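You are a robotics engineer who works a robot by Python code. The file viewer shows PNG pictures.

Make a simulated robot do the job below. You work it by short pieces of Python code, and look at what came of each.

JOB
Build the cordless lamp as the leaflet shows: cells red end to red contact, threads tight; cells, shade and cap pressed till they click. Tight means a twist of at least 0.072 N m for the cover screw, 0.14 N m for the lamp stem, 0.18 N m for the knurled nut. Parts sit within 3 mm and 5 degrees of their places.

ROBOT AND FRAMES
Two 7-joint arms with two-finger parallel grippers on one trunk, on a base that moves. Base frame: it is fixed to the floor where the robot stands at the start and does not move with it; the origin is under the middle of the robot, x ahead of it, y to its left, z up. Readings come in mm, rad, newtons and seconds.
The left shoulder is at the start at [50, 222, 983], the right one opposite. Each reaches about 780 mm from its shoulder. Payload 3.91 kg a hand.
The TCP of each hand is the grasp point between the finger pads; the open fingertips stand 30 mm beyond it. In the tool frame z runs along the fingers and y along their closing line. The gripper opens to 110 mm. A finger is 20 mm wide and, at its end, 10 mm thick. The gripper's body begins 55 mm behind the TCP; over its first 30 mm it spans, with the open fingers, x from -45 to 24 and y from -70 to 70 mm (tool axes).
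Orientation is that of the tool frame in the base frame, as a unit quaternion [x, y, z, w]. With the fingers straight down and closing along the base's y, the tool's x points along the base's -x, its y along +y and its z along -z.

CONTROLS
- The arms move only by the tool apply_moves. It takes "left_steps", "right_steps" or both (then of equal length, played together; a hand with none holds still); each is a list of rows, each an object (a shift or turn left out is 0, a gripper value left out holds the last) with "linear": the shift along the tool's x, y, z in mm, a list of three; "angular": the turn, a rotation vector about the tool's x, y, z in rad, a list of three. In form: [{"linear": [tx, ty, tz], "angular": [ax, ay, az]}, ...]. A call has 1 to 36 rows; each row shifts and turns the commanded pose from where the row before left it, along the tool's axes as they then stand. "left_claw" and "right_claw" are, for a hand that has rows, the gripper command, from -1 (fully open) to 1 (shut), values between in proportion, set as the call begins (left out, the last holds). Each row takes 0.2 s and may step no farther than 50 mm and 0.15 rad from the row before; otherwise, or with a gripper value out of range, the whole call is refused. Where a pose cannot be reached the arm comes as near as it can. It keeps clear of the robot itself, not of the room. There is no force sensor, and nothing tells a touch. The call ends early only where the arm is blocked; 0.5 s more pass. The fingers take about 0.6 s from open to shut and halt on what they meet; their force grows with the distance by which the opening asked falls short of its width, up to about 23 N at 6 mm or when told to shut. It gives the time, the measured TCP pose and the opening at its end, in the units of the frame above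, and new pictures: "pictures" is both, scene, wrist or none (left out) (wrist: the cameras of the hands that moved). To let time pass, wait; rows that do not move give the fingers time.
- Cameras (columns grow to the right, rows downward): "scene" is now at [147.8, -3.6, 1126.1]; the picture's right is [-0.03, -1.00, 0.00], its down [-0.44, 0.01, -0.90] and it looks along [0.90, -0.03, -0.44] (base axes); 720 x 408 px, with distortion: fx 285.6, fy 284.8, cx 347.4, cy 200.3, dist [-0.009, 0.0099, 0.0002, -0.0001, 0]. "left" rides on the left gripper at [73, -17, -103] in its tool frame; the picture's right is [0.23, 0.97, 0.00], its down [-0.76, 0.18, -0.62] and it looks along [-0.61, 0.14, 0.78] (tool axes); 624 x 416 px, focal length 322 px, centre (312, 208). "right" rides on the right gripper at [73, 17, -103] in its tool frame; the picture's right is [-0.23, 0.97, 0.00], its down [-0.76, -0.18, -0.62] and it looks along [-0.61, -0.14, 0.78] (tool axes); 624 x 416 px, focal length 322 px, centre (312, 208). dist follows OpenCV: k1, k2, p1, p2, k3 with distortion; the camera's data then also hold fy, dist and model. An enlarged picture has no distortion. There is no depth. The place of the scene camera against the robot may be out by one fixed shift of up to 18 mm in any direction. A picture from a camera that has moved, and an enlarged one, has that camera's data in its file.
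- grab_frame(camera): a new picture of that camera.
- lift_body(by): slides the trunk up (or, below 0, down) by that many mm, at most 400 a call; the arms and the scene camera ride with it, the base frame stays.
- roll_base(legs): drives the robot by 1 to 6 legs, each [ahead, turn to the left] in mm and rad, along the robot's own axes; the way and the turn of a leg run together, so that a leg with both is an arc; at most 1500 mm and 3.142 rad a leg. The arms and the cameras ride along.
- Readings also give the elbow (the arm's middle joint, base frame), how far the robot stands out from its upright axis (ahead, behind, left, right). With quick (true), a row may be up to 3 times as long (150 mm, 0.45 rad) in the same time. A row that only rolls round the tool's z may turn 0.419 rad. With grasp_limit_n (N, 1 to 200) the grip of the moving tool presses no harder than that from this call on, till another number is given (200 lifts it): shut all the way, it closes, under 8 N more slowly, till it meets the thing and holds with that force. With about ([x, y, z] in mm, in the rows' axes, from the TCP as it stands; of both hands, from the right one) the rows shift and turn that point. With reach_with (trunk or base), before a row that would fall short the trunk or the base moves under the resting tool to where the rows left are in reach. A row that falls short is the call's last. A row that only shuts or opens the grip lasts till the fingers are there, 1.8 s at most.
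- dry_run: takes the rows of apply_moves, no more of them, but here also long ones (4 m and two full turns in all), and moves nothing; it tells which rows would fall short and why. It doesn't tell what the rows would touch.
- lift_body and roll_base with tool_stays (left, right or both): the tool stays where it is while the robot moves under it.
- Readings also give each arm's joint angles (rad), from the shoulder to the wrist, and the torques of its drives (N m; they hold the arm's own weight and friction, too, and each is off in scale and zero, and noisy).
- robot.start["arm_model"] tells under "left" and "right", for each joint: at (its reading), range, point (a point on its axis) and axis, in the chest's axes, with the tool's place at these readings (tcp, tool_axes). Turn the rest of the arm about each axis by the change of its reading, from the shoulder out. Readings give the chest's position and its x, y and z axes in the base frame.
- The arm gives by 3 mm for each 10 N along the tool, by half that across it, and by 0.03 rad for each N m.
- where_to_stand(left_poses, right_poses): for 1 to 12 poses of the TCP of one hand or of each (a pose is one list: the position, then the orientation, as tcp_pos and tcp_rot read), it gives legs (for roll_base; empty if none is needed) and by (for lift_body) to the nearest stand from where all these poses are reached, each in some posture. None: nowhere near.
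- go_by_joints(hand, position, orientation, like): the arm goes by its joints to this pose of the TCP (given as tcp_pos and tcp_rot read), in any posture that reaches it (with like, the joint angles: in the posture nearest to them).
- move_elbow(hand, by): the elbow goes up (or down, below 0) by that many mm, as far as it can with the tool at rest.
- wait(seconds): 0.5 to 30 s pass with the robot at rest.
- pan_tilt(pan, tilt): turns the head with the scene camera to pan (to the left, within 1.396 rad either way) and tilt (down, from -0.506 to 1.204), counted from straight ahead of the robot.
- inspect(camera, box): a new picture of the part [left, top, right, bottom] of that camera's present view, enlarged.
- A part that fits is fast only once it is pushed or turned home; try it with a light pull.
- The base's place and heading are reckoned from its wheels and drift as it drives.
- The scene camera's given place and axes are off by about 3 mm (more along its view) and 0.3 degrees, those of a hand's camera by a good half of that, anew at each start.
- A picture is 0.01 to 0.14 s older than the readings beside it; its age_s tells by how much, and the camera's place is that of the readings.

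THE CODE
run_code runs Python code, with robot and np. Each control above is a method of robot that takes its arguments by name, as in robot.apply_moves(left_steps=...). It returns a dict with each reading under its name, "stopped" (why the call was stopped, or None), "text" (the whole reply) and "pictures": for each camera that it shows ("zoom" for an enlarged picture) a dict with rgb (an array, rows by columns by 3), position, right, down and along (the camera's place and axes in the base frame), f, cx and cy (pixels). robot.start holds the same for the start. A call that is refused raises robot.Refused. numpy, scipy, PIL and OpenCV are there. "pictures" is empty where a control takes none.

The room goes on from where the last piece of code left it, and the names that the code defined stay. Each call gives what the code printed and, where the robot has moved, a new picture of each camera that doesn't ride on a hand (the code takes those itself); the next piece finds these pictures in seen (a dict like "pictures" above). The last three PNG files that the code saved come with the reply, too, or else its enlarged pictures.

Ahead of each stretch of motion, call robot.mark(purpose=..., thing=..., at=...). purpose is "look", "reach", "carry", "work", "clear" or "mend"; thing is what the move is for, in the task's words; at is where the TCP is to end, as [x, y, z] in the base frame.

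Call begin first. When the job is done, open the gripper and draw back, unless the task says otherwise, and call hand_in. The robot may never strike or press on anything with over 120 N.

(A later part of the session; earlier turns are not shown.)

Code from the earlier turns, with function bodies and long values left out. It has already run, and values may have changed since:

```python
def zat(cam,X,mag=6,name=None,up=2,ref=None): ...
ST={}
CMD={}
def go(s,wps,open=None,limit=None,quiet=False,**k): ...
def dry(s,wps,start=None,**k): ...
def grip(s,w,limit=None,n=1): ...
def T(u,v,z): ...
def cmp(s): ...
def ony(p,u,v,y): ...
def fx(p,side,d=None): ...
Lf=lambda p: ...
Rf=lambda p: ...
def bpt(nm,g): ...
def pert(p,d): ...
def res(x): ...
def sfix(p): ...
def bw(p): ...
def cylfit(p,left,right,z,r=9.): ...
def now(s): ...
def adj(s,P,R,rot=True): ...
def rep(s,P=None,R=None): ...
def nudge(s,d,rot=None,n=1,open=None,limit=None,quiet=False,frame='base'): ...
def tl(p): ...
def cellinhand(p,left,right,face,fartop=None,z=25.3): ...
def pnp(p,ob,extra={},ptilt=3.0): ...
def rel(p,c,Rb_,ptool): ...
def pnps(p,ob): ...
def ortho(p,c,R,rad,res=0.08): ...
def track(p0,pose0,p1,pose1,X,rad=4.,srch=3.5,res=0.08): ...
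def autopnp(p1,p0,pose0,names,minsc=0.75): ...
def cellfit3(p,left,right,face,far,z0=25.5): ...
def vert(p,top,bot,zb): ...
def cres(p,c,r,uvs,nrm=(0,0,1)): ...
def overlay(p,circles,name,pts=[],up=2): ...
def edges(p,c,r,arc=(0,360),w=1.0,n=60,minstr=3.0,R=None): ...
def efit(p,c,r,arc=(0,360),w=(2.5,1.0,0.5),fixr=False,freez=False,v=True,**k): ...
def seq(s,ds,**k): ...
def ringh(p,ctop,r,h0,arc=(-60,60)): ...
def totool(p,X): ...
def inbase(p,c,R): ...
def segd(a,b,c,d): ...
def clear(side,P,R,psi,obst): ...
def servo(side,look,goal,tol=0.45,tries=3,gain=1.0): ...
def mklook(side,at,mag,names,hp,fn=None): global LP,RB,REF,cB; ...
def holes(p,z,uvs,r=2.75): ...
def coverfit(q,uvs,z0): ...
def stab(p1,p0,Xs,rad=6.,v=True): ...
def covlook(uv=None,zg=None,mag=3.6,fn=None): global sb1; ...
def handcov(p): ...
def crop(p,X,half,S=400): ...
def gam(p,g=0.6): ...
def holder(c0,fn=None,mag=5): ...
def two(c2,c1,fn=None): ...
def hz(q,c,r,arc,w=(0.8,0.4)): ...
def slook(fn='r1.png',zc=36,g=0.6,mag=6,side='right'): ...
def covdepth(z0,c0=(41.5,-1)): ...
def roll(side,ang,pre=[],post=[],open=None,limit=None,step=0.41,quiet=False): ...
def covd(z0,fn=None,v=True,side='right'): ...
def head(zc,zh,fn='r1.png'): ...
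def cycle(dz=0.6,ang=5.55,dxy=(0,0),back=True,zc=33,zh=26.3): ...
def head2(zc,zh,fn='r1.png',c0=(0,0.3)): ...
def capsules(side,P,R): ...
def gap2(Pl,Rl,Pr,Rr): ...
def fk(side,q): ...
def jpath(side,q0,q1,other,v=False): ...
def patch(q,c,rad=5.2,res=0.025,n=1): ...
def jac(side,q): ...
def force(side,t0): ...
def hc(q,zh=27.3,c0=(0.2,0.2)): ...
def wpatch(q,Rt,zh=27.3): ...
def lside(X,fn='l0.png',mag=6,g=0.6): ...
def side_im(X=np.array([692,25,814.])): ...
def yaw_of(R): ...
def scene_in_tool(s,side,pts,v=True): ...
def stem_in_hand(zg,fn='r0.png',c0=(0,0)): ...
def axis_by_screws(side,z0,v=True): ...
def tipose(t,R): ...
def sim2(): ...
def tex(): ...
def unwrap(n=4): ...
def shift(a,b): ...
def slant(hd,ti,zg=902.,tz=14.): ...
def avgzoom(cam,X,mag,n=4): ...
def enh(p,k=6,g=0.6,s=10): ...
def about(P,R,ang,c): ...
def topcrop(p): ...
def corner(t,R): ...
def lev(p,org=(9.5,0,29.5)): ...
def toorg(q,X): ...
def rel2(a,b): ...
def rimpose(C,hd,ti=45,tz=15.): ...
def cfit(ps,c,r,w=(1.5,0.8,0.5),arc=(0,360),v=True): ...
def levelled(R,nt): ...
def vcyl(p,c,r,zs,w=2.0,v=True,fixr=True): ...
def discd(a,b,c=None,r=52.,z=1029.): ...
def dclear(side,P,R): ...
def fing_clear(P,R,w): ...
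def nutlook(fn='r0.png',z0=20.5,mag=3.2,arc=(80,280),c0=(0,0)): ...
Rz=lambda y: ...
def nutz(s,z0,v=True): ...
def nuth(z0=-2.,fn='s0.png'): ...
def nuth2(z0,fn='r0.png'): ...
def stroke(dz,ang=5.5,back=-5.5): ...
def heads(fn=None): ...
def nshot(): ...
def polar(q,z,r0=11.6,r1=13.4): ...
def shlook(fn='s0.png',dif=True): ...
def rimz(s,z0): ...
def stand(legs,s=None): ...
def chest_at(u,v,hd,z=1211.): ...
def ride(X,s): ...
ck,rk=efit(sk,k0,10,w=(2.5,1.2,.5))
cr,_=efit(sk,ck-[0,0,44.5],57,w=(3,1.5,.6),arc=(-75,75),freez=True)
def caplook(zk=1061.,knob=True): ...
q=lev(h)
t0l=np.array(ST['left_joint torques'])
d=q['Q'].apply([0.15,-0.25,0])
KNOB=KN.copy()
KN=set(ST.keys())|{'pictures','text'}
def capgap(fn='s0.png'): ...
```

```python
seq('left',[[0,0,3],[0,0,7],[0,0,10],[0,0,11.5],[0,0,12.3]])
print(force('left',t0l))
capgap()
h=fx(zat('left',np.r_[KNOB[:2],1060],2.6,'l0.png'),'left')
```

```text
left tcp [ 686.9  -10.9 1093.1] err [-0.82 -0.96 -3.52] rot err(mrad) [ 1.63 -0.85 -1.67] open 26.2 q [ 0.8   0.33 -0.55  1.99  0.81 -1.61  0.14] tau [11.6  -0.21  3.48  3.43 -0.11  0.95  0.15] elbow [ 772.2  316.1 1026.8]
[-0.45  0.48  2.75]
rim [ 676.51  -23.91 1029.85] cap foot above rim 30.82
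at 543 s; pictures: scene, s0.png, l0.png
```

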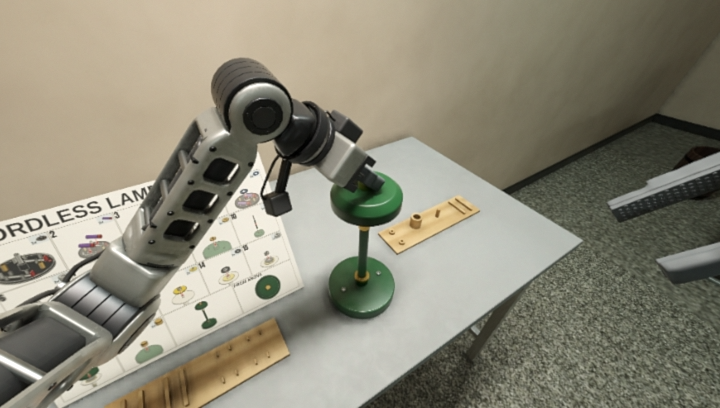

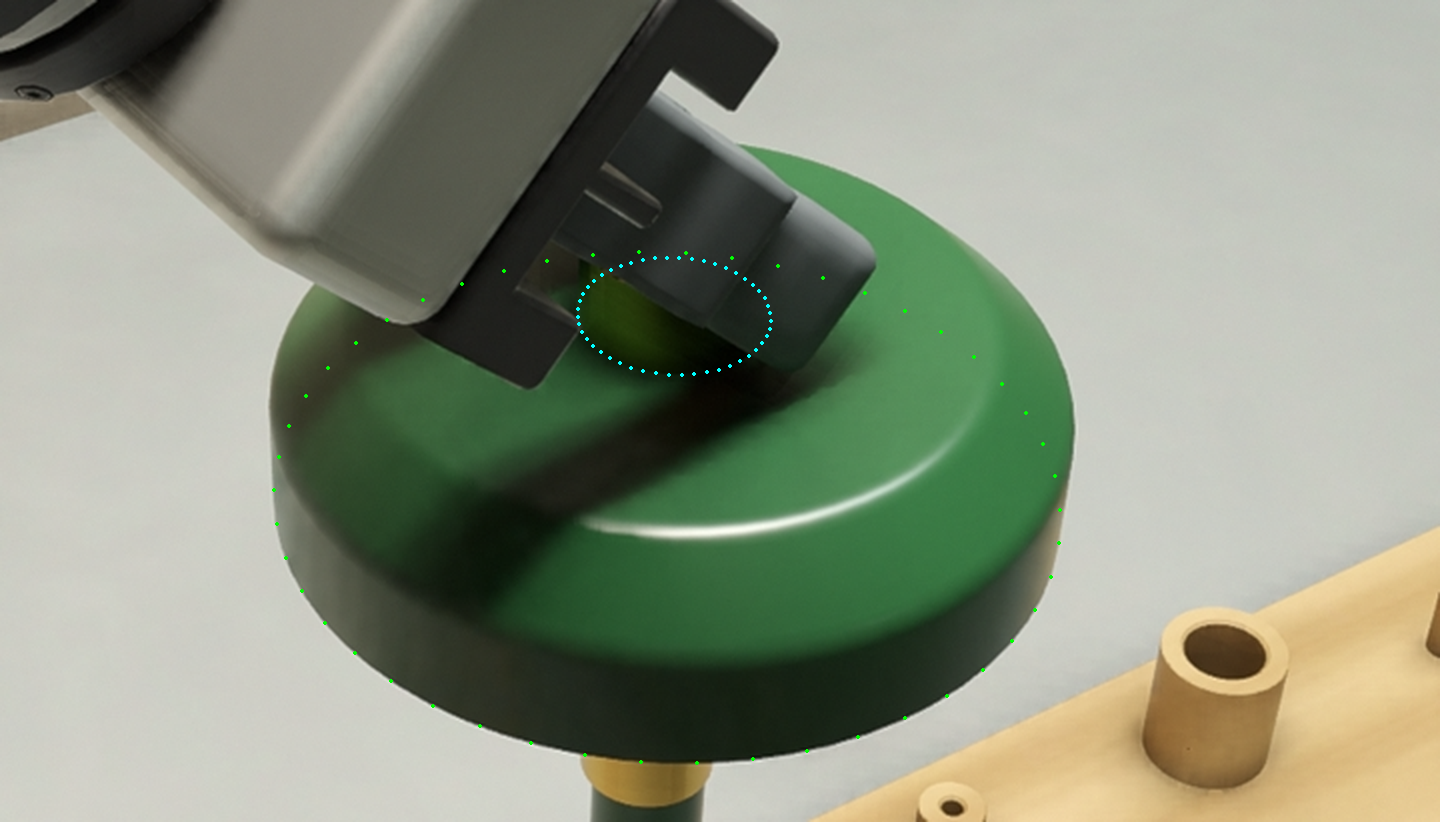

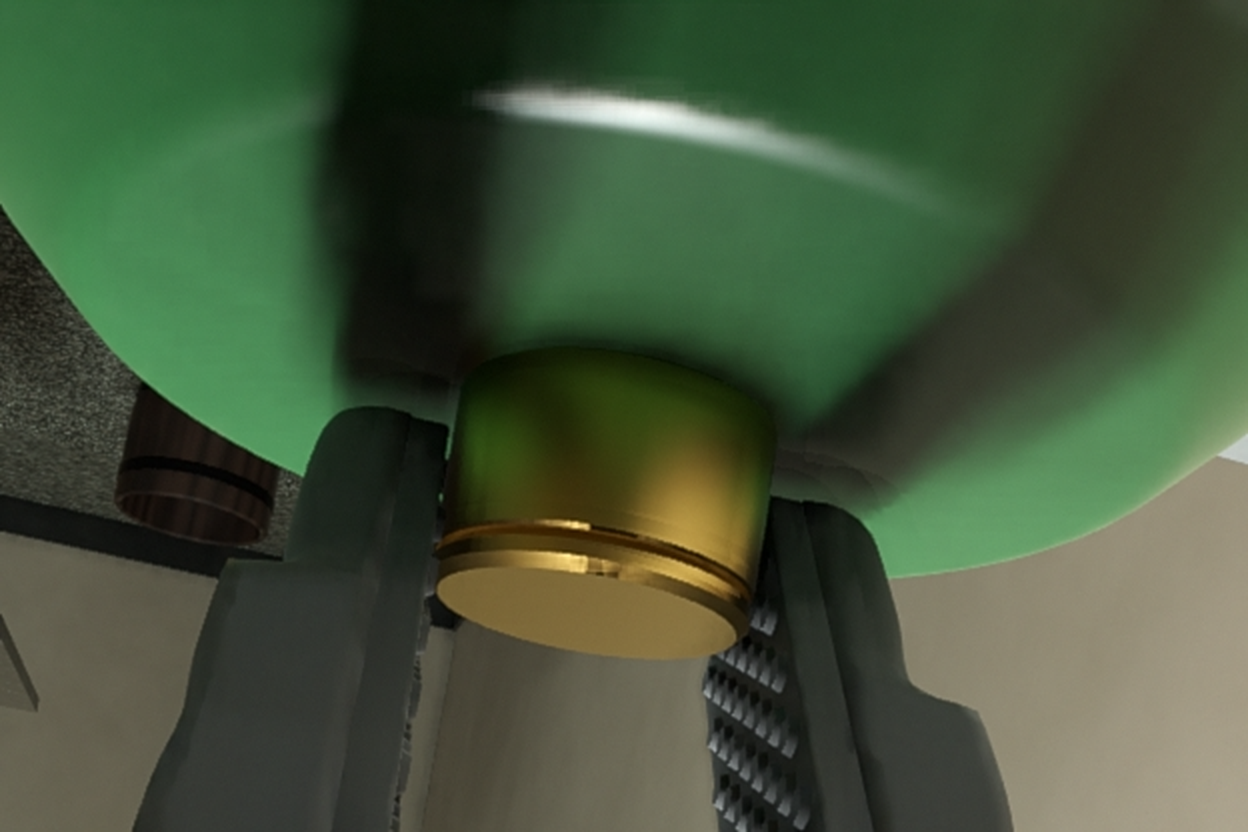

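```python
seq('left',[[0,0,1.2],[0,0,2.2]])
print(force('left',t0l))
capgap();
```

```text
left tcp [ 687.6   -9.1 1098. ] err [-0.12  0.84 -0.82] rot err(mrad) [-3.61 -3.22  2.45] open 26.2 q [ 0.81  0.33 -0.54  1.99  0.81 -1.61  0.14] tau [9.08 0.64 1.8  3.35 0.1  0.57 0.1 ] elbow [ 772.9  320.  1028.6]
[-1.53  0.16 -1.48]
rim [ 676.47  -23.58 1029.63] cap foot above rim 30.38
at 544 s; pictures: scene, s0.png
```

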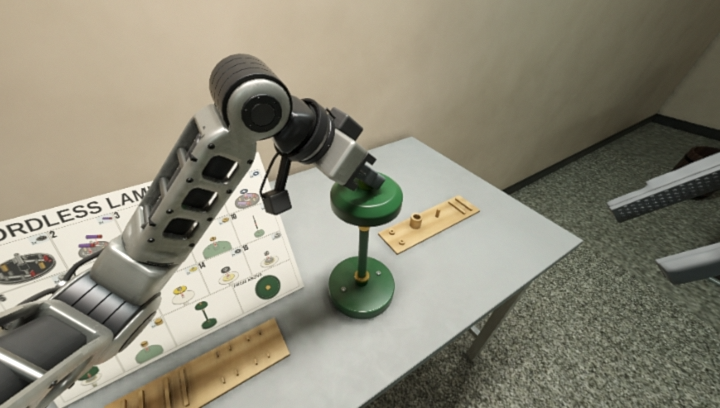

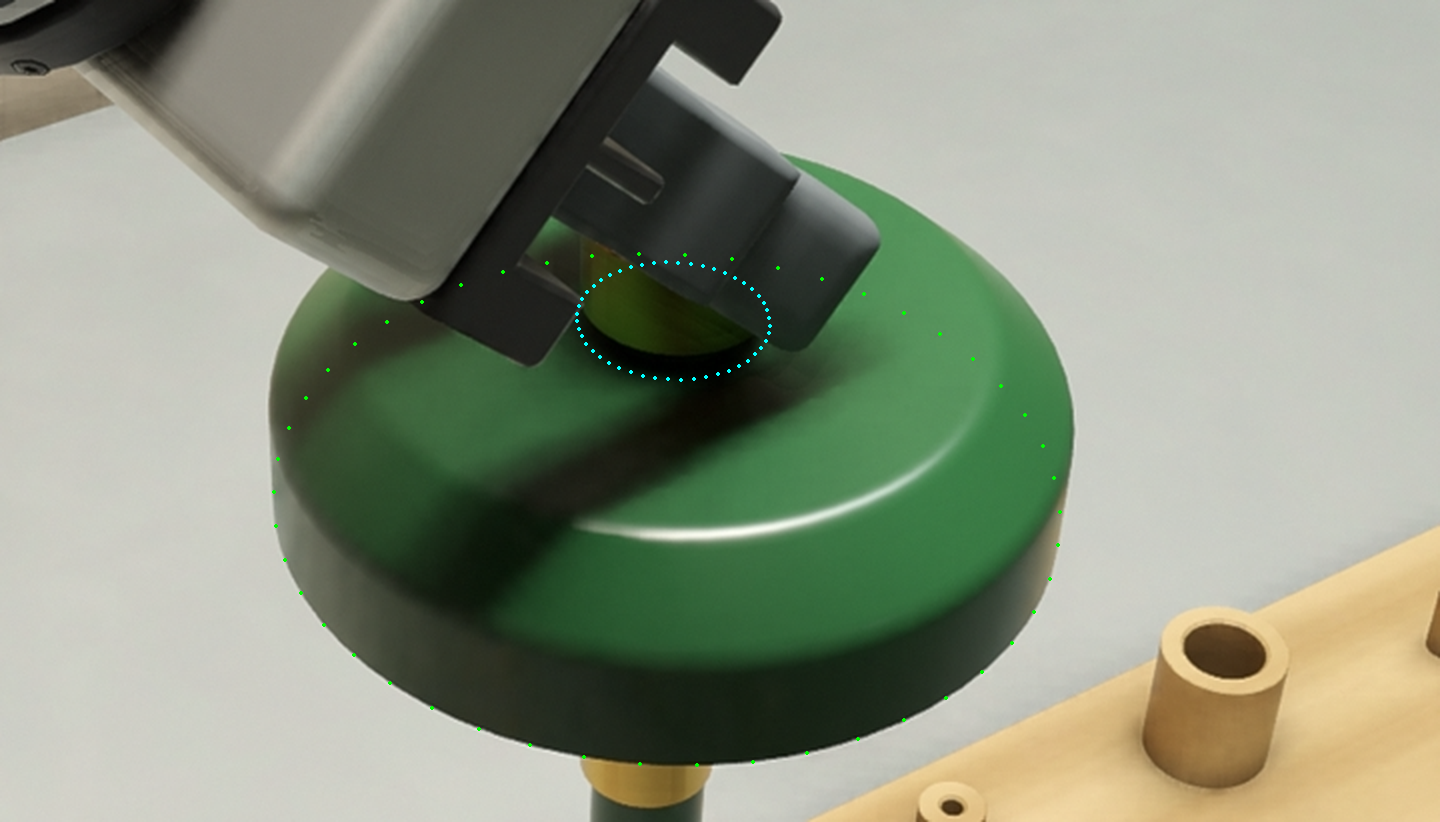

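```python
robot.mark(purpose='mend',thing='cap',at=[float(x) for x in CMD['left'][0]+[0,0,14]])
seq('left',[[0,0,3],[0,0,8],[0,0,12],[0,0,14]])
h,s,cb,k=caplook(knob=False)
a=vcyl(h,[684.2,-22],10,np.arange(1065,1073,0.5),w=1.5)
b=vcyl(h,cb,13.45,cb[2]+np.arange(0.5,3.5,0.25),w=0.8)
q=lev(h);print('hand: knob - cap',toorg(q,np.r_[a,0])-toorg(q,np.r_[b,0]))
```

```text
left tcp [ 687.    -8.1 1112.4] err [-0.72  1.84 -0.42] rot err(mrad) [ 1.15 -0.26 -0.5 ] open 26.2 q [ 0.85  0.32 -0.53  1.99  0.83 -1.64  0.16] tau [ 9.9   0.39  2.81  2.8  -0.18  0.67  0.06] elbow [ 773.7  315.1 1036.7]
efit [ 683.78  -21.71 1079.55] r 13.45 n 25 inl 25 med 0.33
vcyl [684.05 -21.99] dr -0.05
vcyl [683.75 -21.71] dr 0.09
hand: knob - cap [0.22 0.35 0.  ]
at 546 s; pictures: scene, l0.png, s0.png
```

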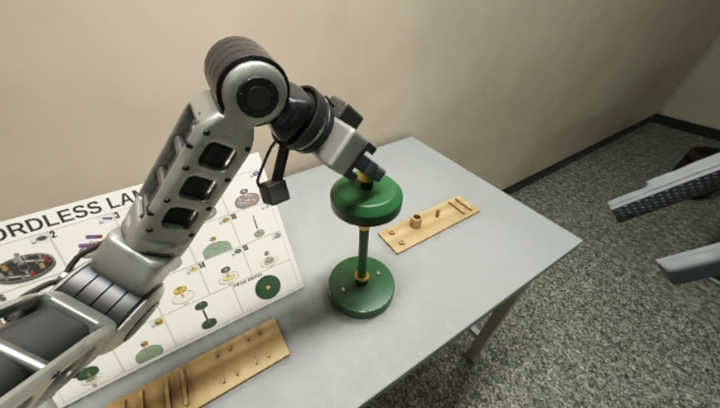

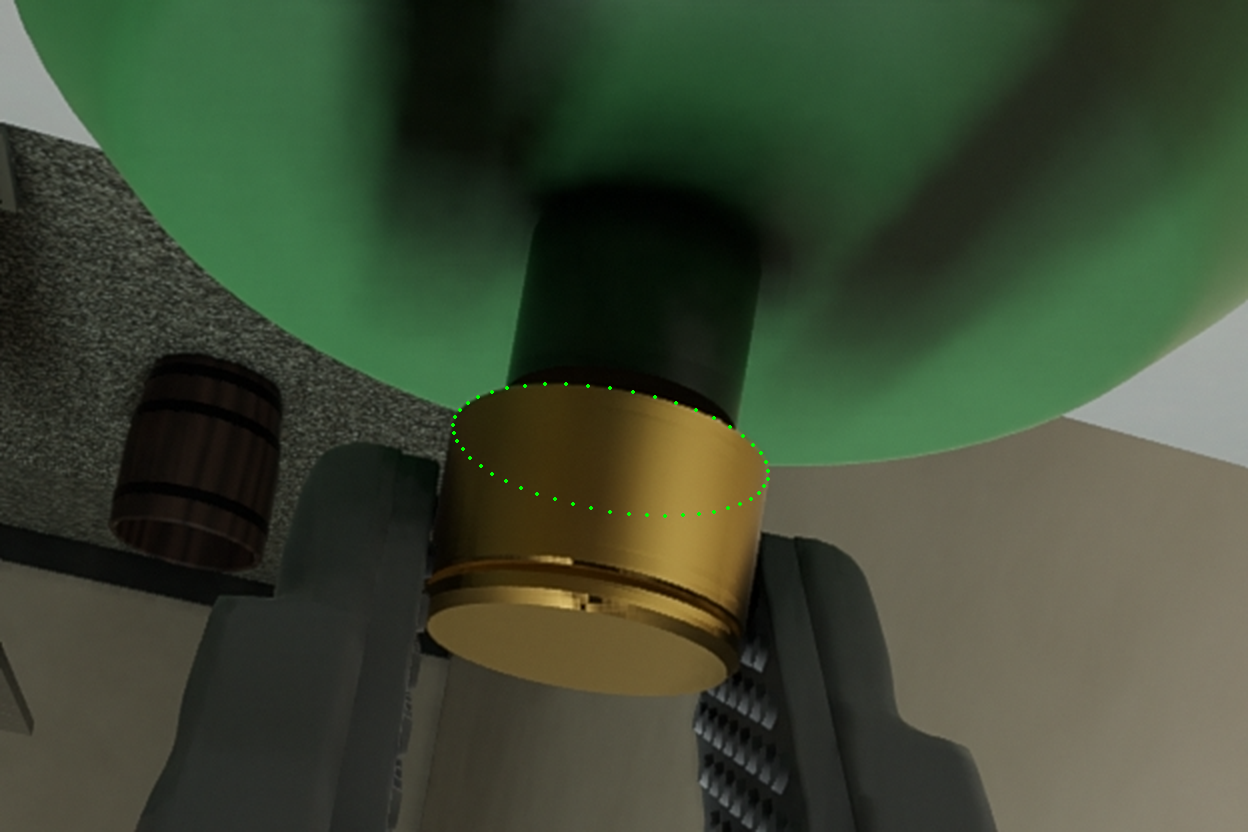

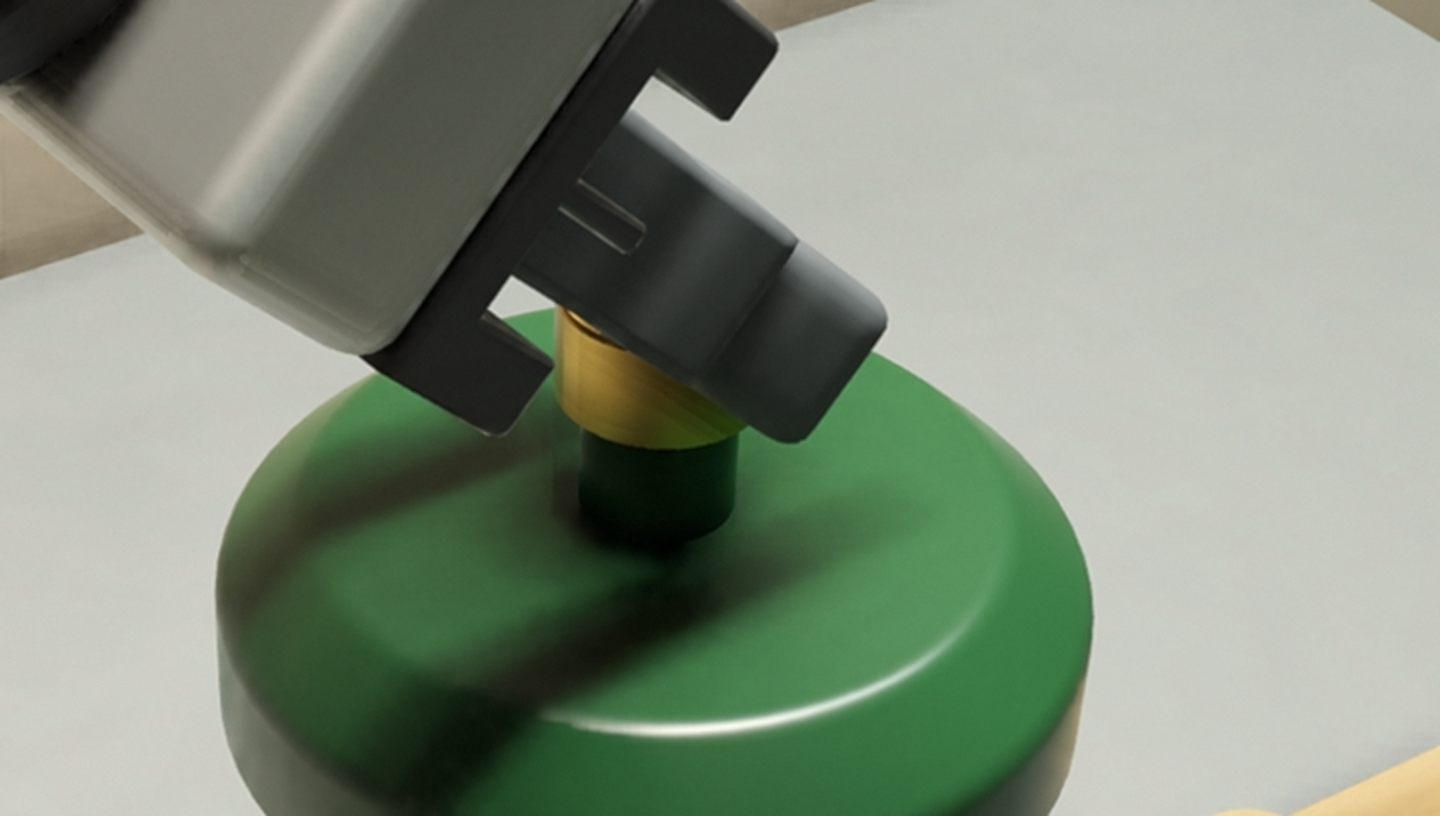

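```python
robot.mark(purpose='work',thing='cap',at=[float(x) for x in CMD['left'][0]-[0,0,19]])
d=q['Q'].apply([0.0,0.2,0]);z0=CMD['left'][0][2];print(z0)
seq('left',[d+[0,0,-2.5],d+[0,0,-7],d+[0,0,-12],d+[0,0,-17],d+[0,0,-20.5]])
print(force('left',t0l));capgap(None)
seq('left',[[0,0,-3],[0,0,-6.5],[0,0,-9],[0,0,-10]])
print(force('left',t0l));capgap()
h=fx(zat('left',np.r_[KNOB[:2],1060],2.6,'l0.png'),'left')
```

```text
1112.822357502479
left tcp [ 686.8   -9.1 1094.8] err [-1.12  0.88  2.48] rot err(mrad) [-7.98 -2.04  0.64] open 26.2 q [ 0.8   0.33 -0.55  2.    0.81 -1.6   0.14] tau [ 6.92  1.38  0.86  2.24  0.04 -0.2   0.03] elbow [ 778.9  321.6 1028.1]
[-0.63  0.8  -6.15]
rim [ 676.36  -23.74 1029.78] cap foot above rim 31.62
left tcp [ 687.1   -9.8 1092.7] err [-0.82  0.18 10.38] rot err(mrad) [-29.67  -2.65   1.69] open 26.3 q [ 0.78  0.34 -0.54  2.    0.8  -1.57  0.13] tau [ 1.32  2.97 -3.35  0.08  0.46 -2.39  0.06] elbow [ 773.2  322.9 1024.3]
[ -1.23   3.95 -19.15]
rim [ 676.38  -23.78 1029.28] cap foot above rim 30.93
at 548 s; pictures: scene, s0.png, l0.png
```

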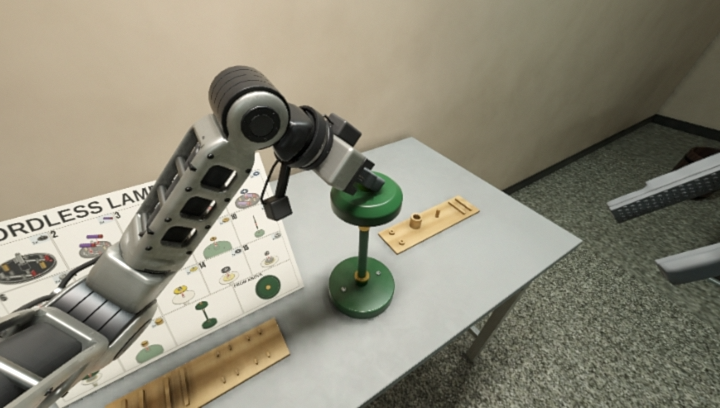

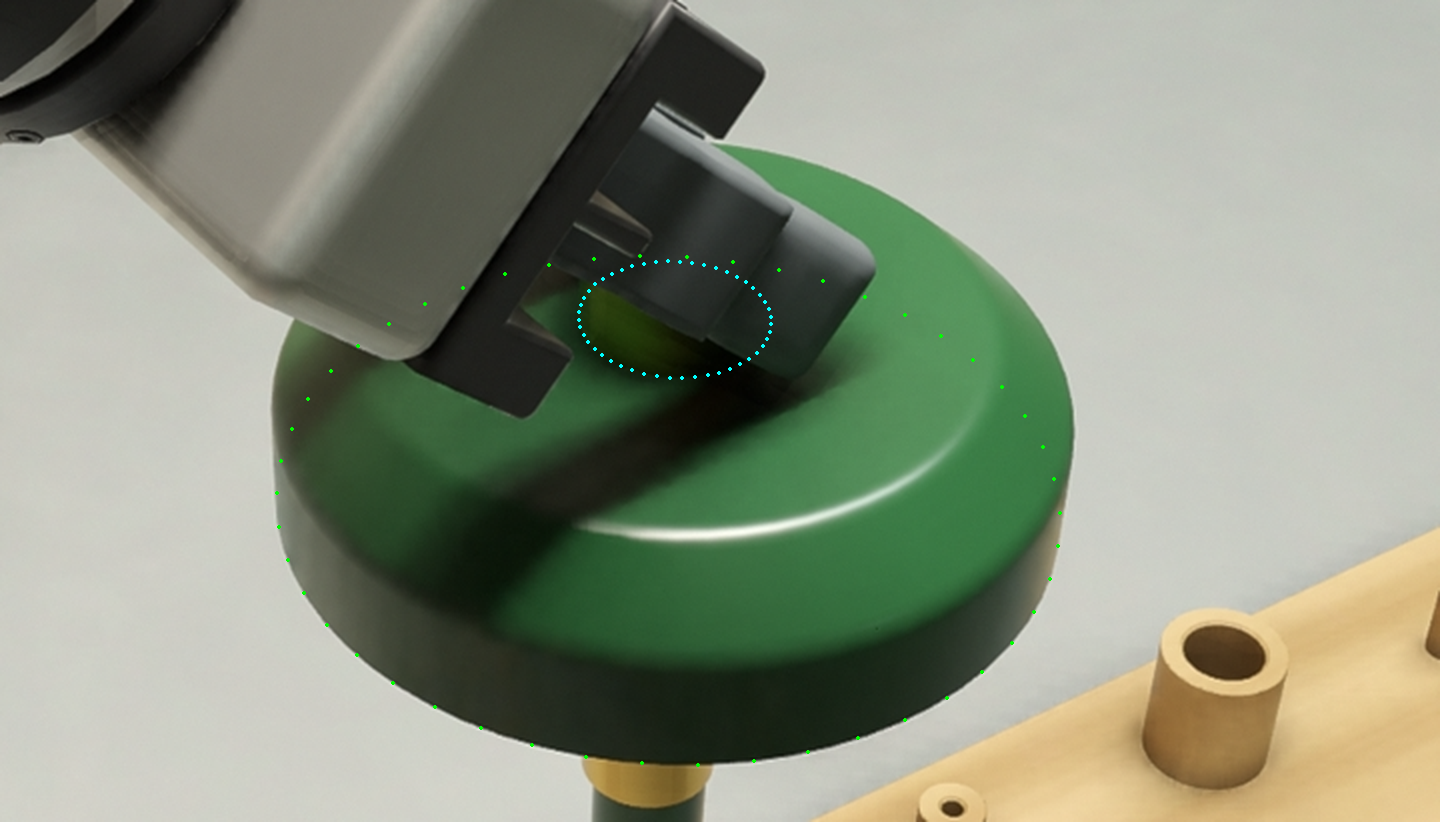

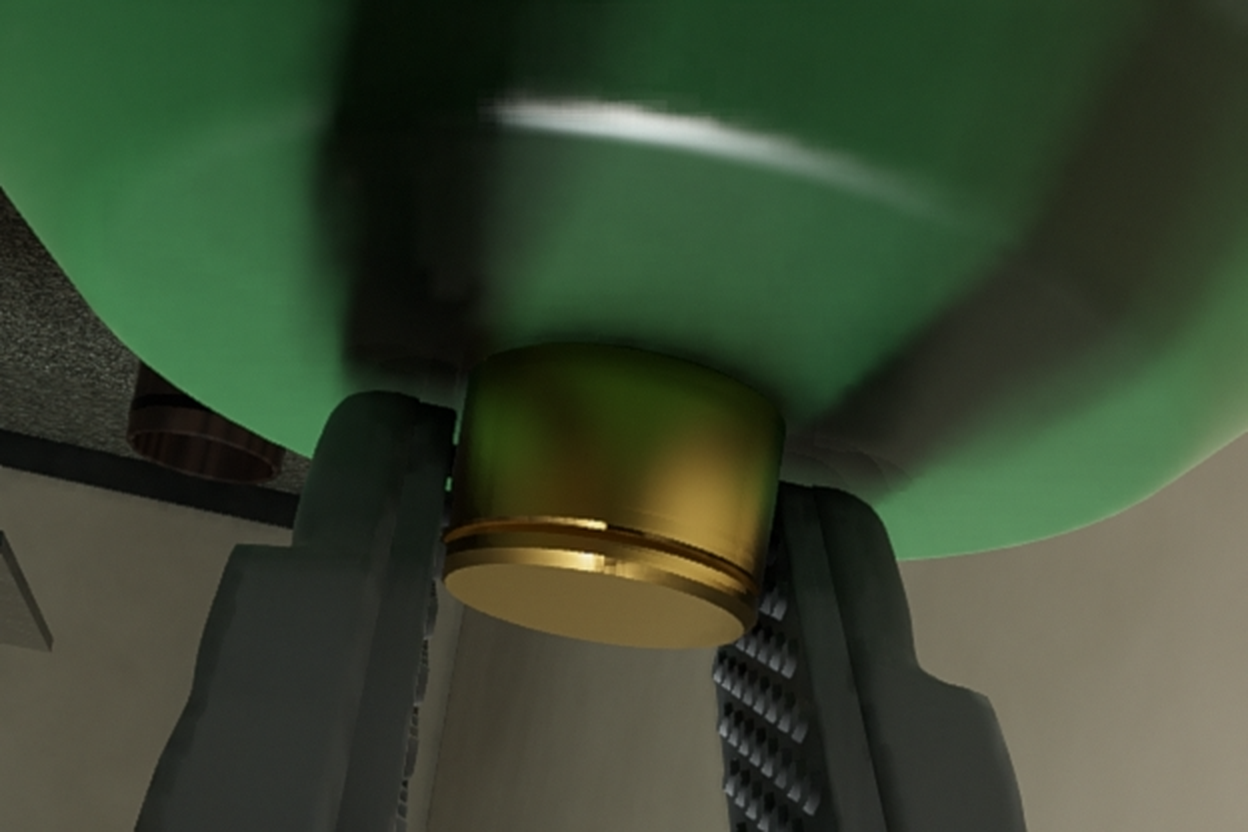

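```python
seq('left',[[0,0,3.5],[0,0,8],[0,0,11],[0,0,12.4],[0,0,13.0]])
print(force('left',t0l));capgap()
h=fx(zat('left',np.r_[KNOB[:2],1060],2.6,'l0.png'),'left')
```

```text
left tcp [ 686.8   -9.8 1093.2] err [-1.12  0.18 -2.12] rot err(mrad) [-1.6  -1.55  3.28] open 26.2 q [ 0.8   0.33 -0.55  2.    0.81 -1.6   0.14] tau [10.35 -0.28  2.58  3.65  0.14  0.54  0.17] elbow [ 775.   323.1 1027.2]
[-1.45  2.1   0.82]
rim [ 676.09  -23.29 1029.49] cap foot above rim 30.95
at 549 s; pictures: scene, s0.png, l0.png
```

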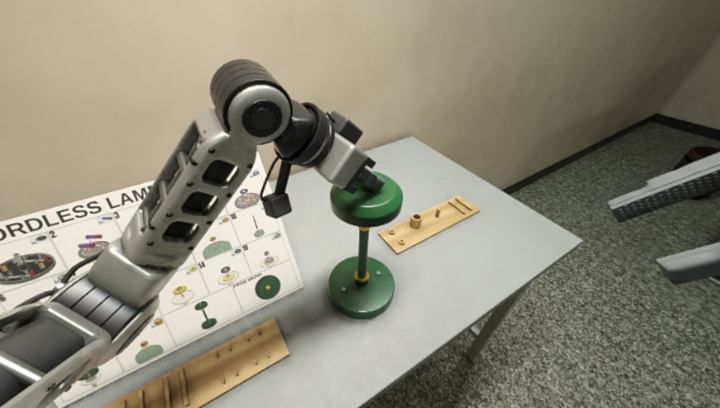

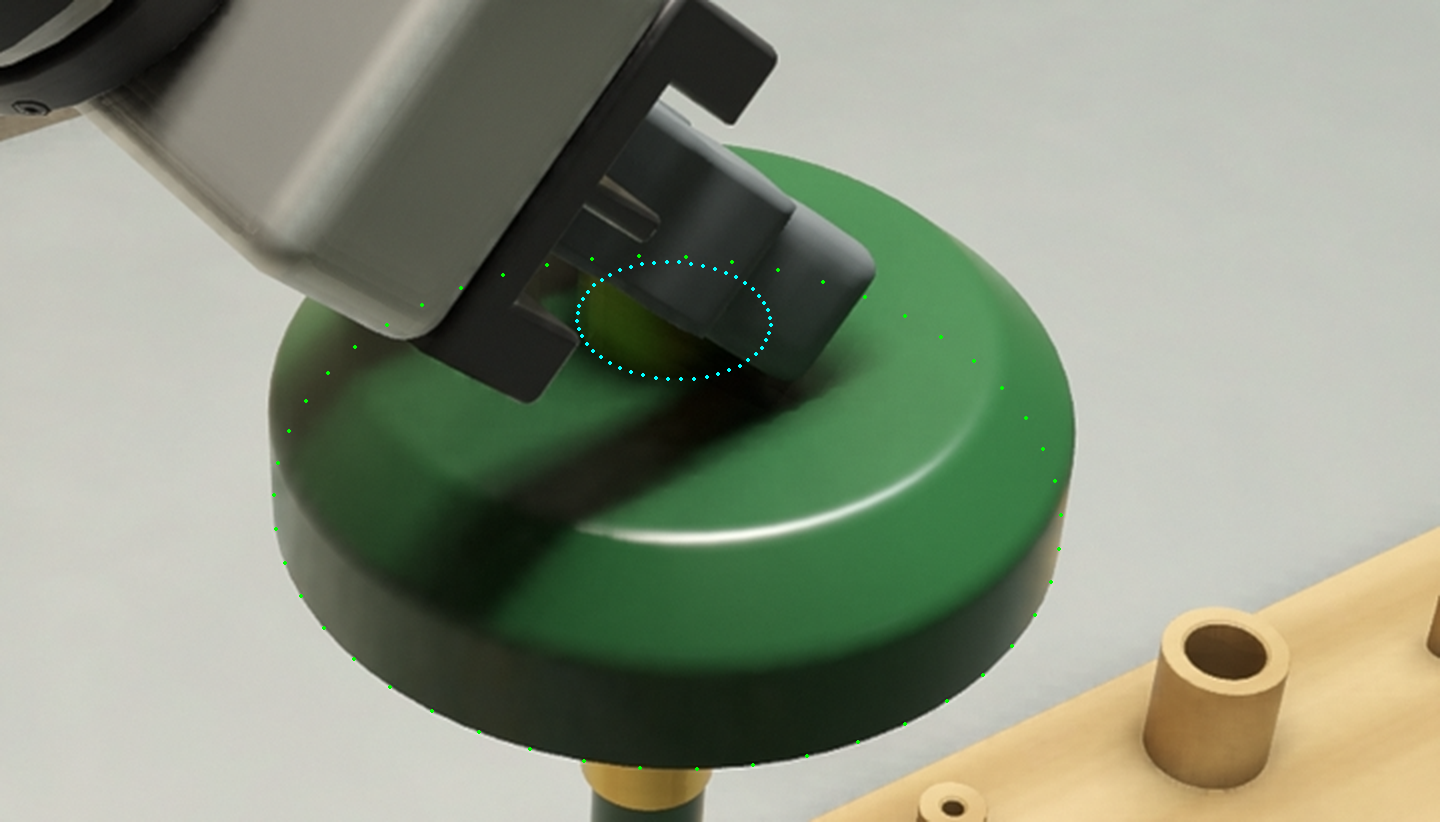

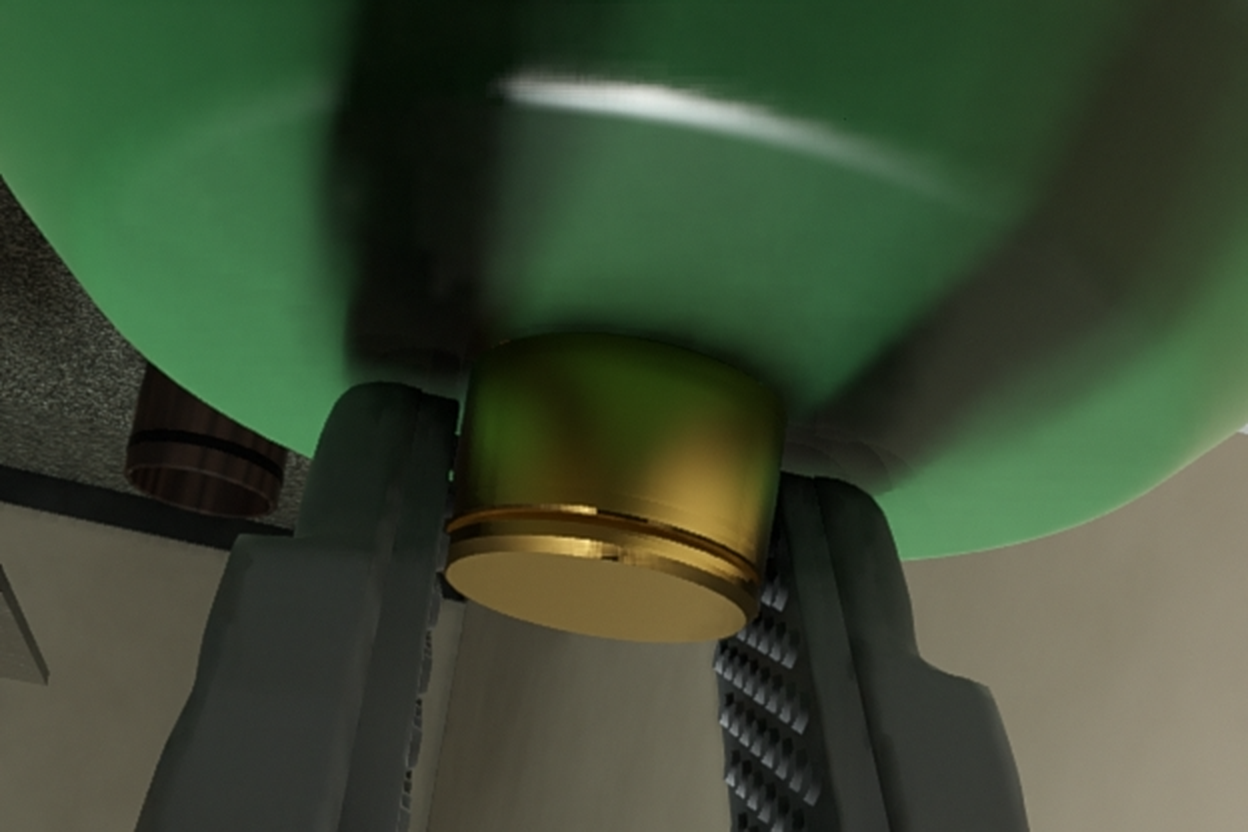

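```python
seq('left',[[0,0,-1.8]])
P,R=CMD['left'];hdir=R.apply([0,0,1]);hdir[2]=0;hdir/=np.linalg.norm(hdir)
wl=[(P-R.apply([0,0,35])+[0,0,10],R),(T(150,300,1150),R)]
robot.mark(purpose='clear',thing='lamp',at=[float(x) for x in wl[-1][0]])
grip('left',75)
dry('left',wl,blend=20)
```

```text
left tcp [ 687.2  -10.2 1093. ] err [-0.72 -0.22 -0.52] rot err(mrad) [-2.19 -2.04  1.86] open 26.2 q [ 0.8   0.33 -0.55  2.    0.81 -1.6   0.14] tau [10.12 -0.12  2.66  3.19  0.25  0.51  0.06] elbow [ 774.9  322.6 1027.4]
left tcp [ 686.6   -8.8 1091. ] err [-1.32  1.18 -2.52] rot err(mrad) [ 2.91 -1.2   1.42] open 75.0 q [ 0.8   0.33 -0.55  1.99  0.81 -1.6   0.14] tau [10.01  1.06  2.6   2.93 -0.18  0.69  0.01] elbow [ 775.9  320.7 1029.1]
6 every row is in reach
at 550 s; pictures: scene
```

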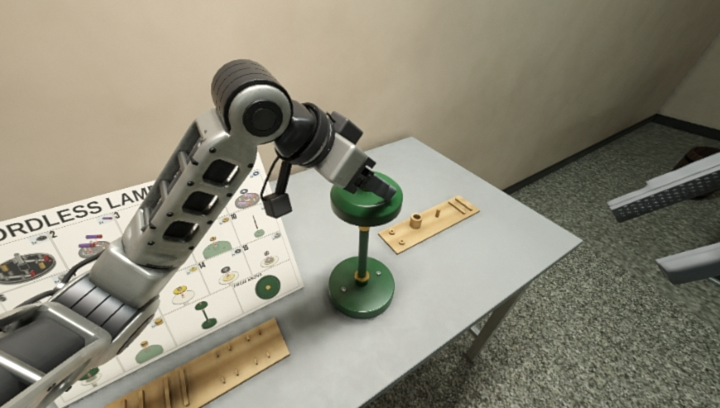

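```python
print(wl)
r=go('left',wl,blend=20)
try:
    print(r['text'][:1200])
except Exception as e:
    print(r,e)
```

```text
[(array([ 692.47,   14.35, 1128.27]), Rotation.from_matrix(array([[ 0.13,  0.98, -0.13],
                            [ 0.7 , -0.18, -0.7 ],
                            [-0.71, -0.  , -0.71]]))), (array([ 692.93,  118.03, 1150.  ]), Rotation.from_matrix(array([[ 0.13,  0.98, -0.13],
                            [ 0.7 , -0.18, -0.7 ],
                            [-0.71, -0.  , -0.71]])))]
left tcp [ 691.3  119.4 1148.2] err [-1.63  1.37 -1.8 ] rot err(mrad) [-0.18 -0.37  2.7 ] open 75.0 q [ 0.82  0.69 -0.37  2.4   1.21 -1.71  0.39] tau [ 7.86  2.33  2.44  0.83 -0.21  0.51  0.11] elbow [ 835.3  402.1 1068.1]
clock: 551.6
left_tcp_pos: [691.3, 119.4, 1148.2]
left_tcp_rot: [0.71, 0.591, -0.294, 0.245]
left_opening: 75.0
left_joint angles: [0.819, 0.688, -0.367, 2.403, 1.21, -1.707, 0.387]
left_joint torques: [7.86, 2.33, 2.44, 0.83, -0.21, 0.51, 0.11]
left_elbow: [835.3, 402.1, 1068.1]
right_tcp_pos: [391.6, -22.3, 1184.7]
right_tcp_rot: [-0.285, 0.879, 0.117, 0.363]
right_opening: 50.3
right_joint angles: [1.67, 1.388, -1.295, 2.117, 2.351, -1.325, -0.808]
right_joint torques: [6.61, -0.67, 6.28, -0.9, 0.39, 0.48, -0.05]
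right_elbow: [17.5, -30.2, 1229.0]
left joints allow a turn about the tool's z of: [3.491, -2.618]
trunk travel left (down, up): [-456.0, 27.0]
robot x, y, heading: [370.3, 367.5, -0.972]
stands out: [437.0, 293.0, 474.0, 576.0]
chest position: [370.1, 363.5, 1215.5]
chest axes: [[0.5696, -0.8219, 0.0], [0.8219, 0.5696, 0.0], [0.0, 0.0, 1.0]]
head pan, tilt: [0.152, 0.7]
at 552 s; pictures: scene
```

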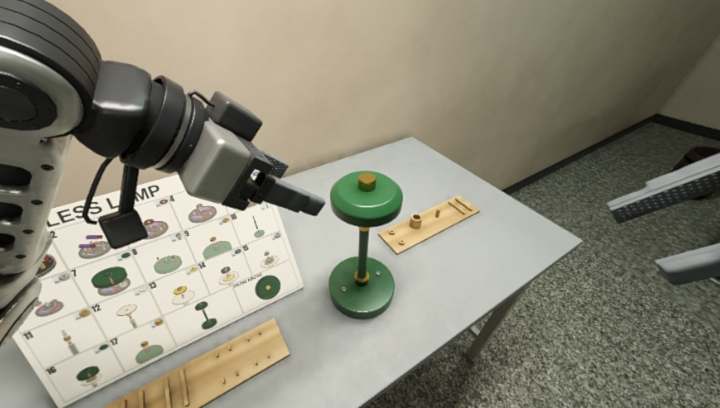

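```python
from PIL import Image
try:
    print(capgap())
except Exception as e:
    print('capgap',e)
r=robot.inspect(camera='scene',box=[290,155,440,240]); Image.fromarray(r['pictures']['zoom']['rgb']).save('f0.png')
r=robot.inspect(camera='scene',box=[280,225,460,327]); Image.fromarray(r['pictures']['zoom']['rgb']).save('f1.png')
r=robot.inspect(camera='scene',box=[0,170,420,408]); Image.fromarray(r['pictures']['zoom']['rgb']).save('f2.png')
```

```text
rim [ 676.36  -23.71 1029.74] cap foot above rim 30.71
{'position': array([ 456.85,  248.47, 1327.34]), 'right': array([-0.72, -0.69, -0.  ]), 'down': array([-0.44,  0.47, -0.76]), 'along': array([ 0.53, -0.55, -0.64]), 'f': 1569.2, 'cx': 231.4, 'cy': 233.4, 'age_s': 0.044, 'rgb': array([[[174, 160, 136],
        [173, 159, 134],
        [172, 158, 134],
        ...,
        [186, 192, 183],
        [186, 193, 184],
        [186, 193, 185]],

       [[176, 162, 137],
        [175, 161, 136],
        [174, 160, 136],
        ...,
        [188, 193, 184],
        [187, 192, 184],
        [187, 192, 184]],

       [[175, 162, 136],
        [171, 158, 134],
        [173, 159, 135],
        ...,
        [187, 192, 184],
        [187, 192, 183],
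        [188, 192, 184]],

       ...,

       [[207, 210, 200],
        [208, 210, 200],
        [207, 209, 199],
        ...,
        [233, 205, 153],
        [233, 205, 152],
        [234, 207, 153]],

       [[207, 210, 200],
        [207, 209, 200],
        [207, 208, 199],
        ...,
        [233, 206, 153],
        [234, 206, 153],
        [233, 207, 153]],

       [[207, 210, 200],
        [207, 208, 200],
        [206, 207, 198],
        ...,
        [234, 207, 154],
        [234, 207, 154],
        [235, 208, 155]]], shape=(411, 720, 3), dtype=uint8), 'cam': 'scene', 'raw': {'position': array([ 460.2,  259.1, 1332.5]), 'right': array([-0.73, -0.69,  0.  ]), 'down': array([-0.44,  0.47, -0.76]), 'along': array([ 0.53, -0.56, -0.64]), 'f': 1569.2, 'cx': 231.4, 'cy': 233.4, 'age_s': 0.044, 'rgb': array([[[174, 160, 136],
        [173, 159, 134],
        [172, 158, 134],
        ...,
        [186, 192, 183],
        [186, 193, 184],
        [186, 193, 185]],

       [[176, 162, 137],
        [175, 161, 136],
        [174, 160, 136],
        ...,
        [188, 193, 184],
        [187, 192, 184],
        [187, 192, 184]],

       [[175, 162, 136],
        [171, 158, 134],
        [173, 159, 135],
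        ...,
        [187, 192, 184],
        [187, 192, 183],
        [188, 192, 184]],

       ...,

       [[207, 210, 200],
        [208, 210, 200],
        [207, 209, 199],
        ...,
        [233, 205, 153],
        [233, 205, 152],
        [234, 207, 153]],

       [[207, 210, 200],
        [207, 209, 200],
        [207, 208, 199],
        ...,
        [233, 206, 153],
        [234, 206, 153],
        [233, 207, 153]],

       [[207, 210, 200],
        [207, 208, 200],
        [206, 207, 198],
        ...,
        [234, 207, 154],
        [234, 207, 154],
        [235, 208, 155]]], shape=(411, 720, 3), dtype=uint8), 'cam': 'scene'}, 'side': 'scene'}
at 552 s; pictures: f0.png, f1.png, f2.png
```

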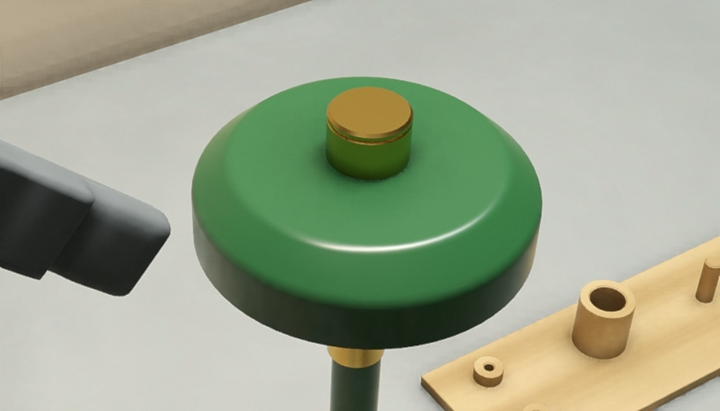

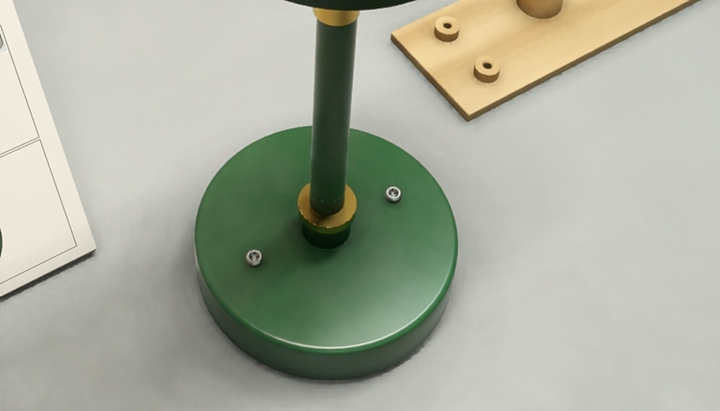

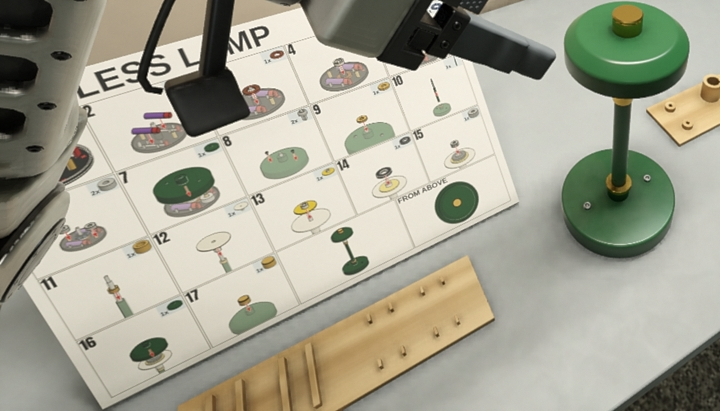

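Request:
hand_in()

```text
Handed in.
```

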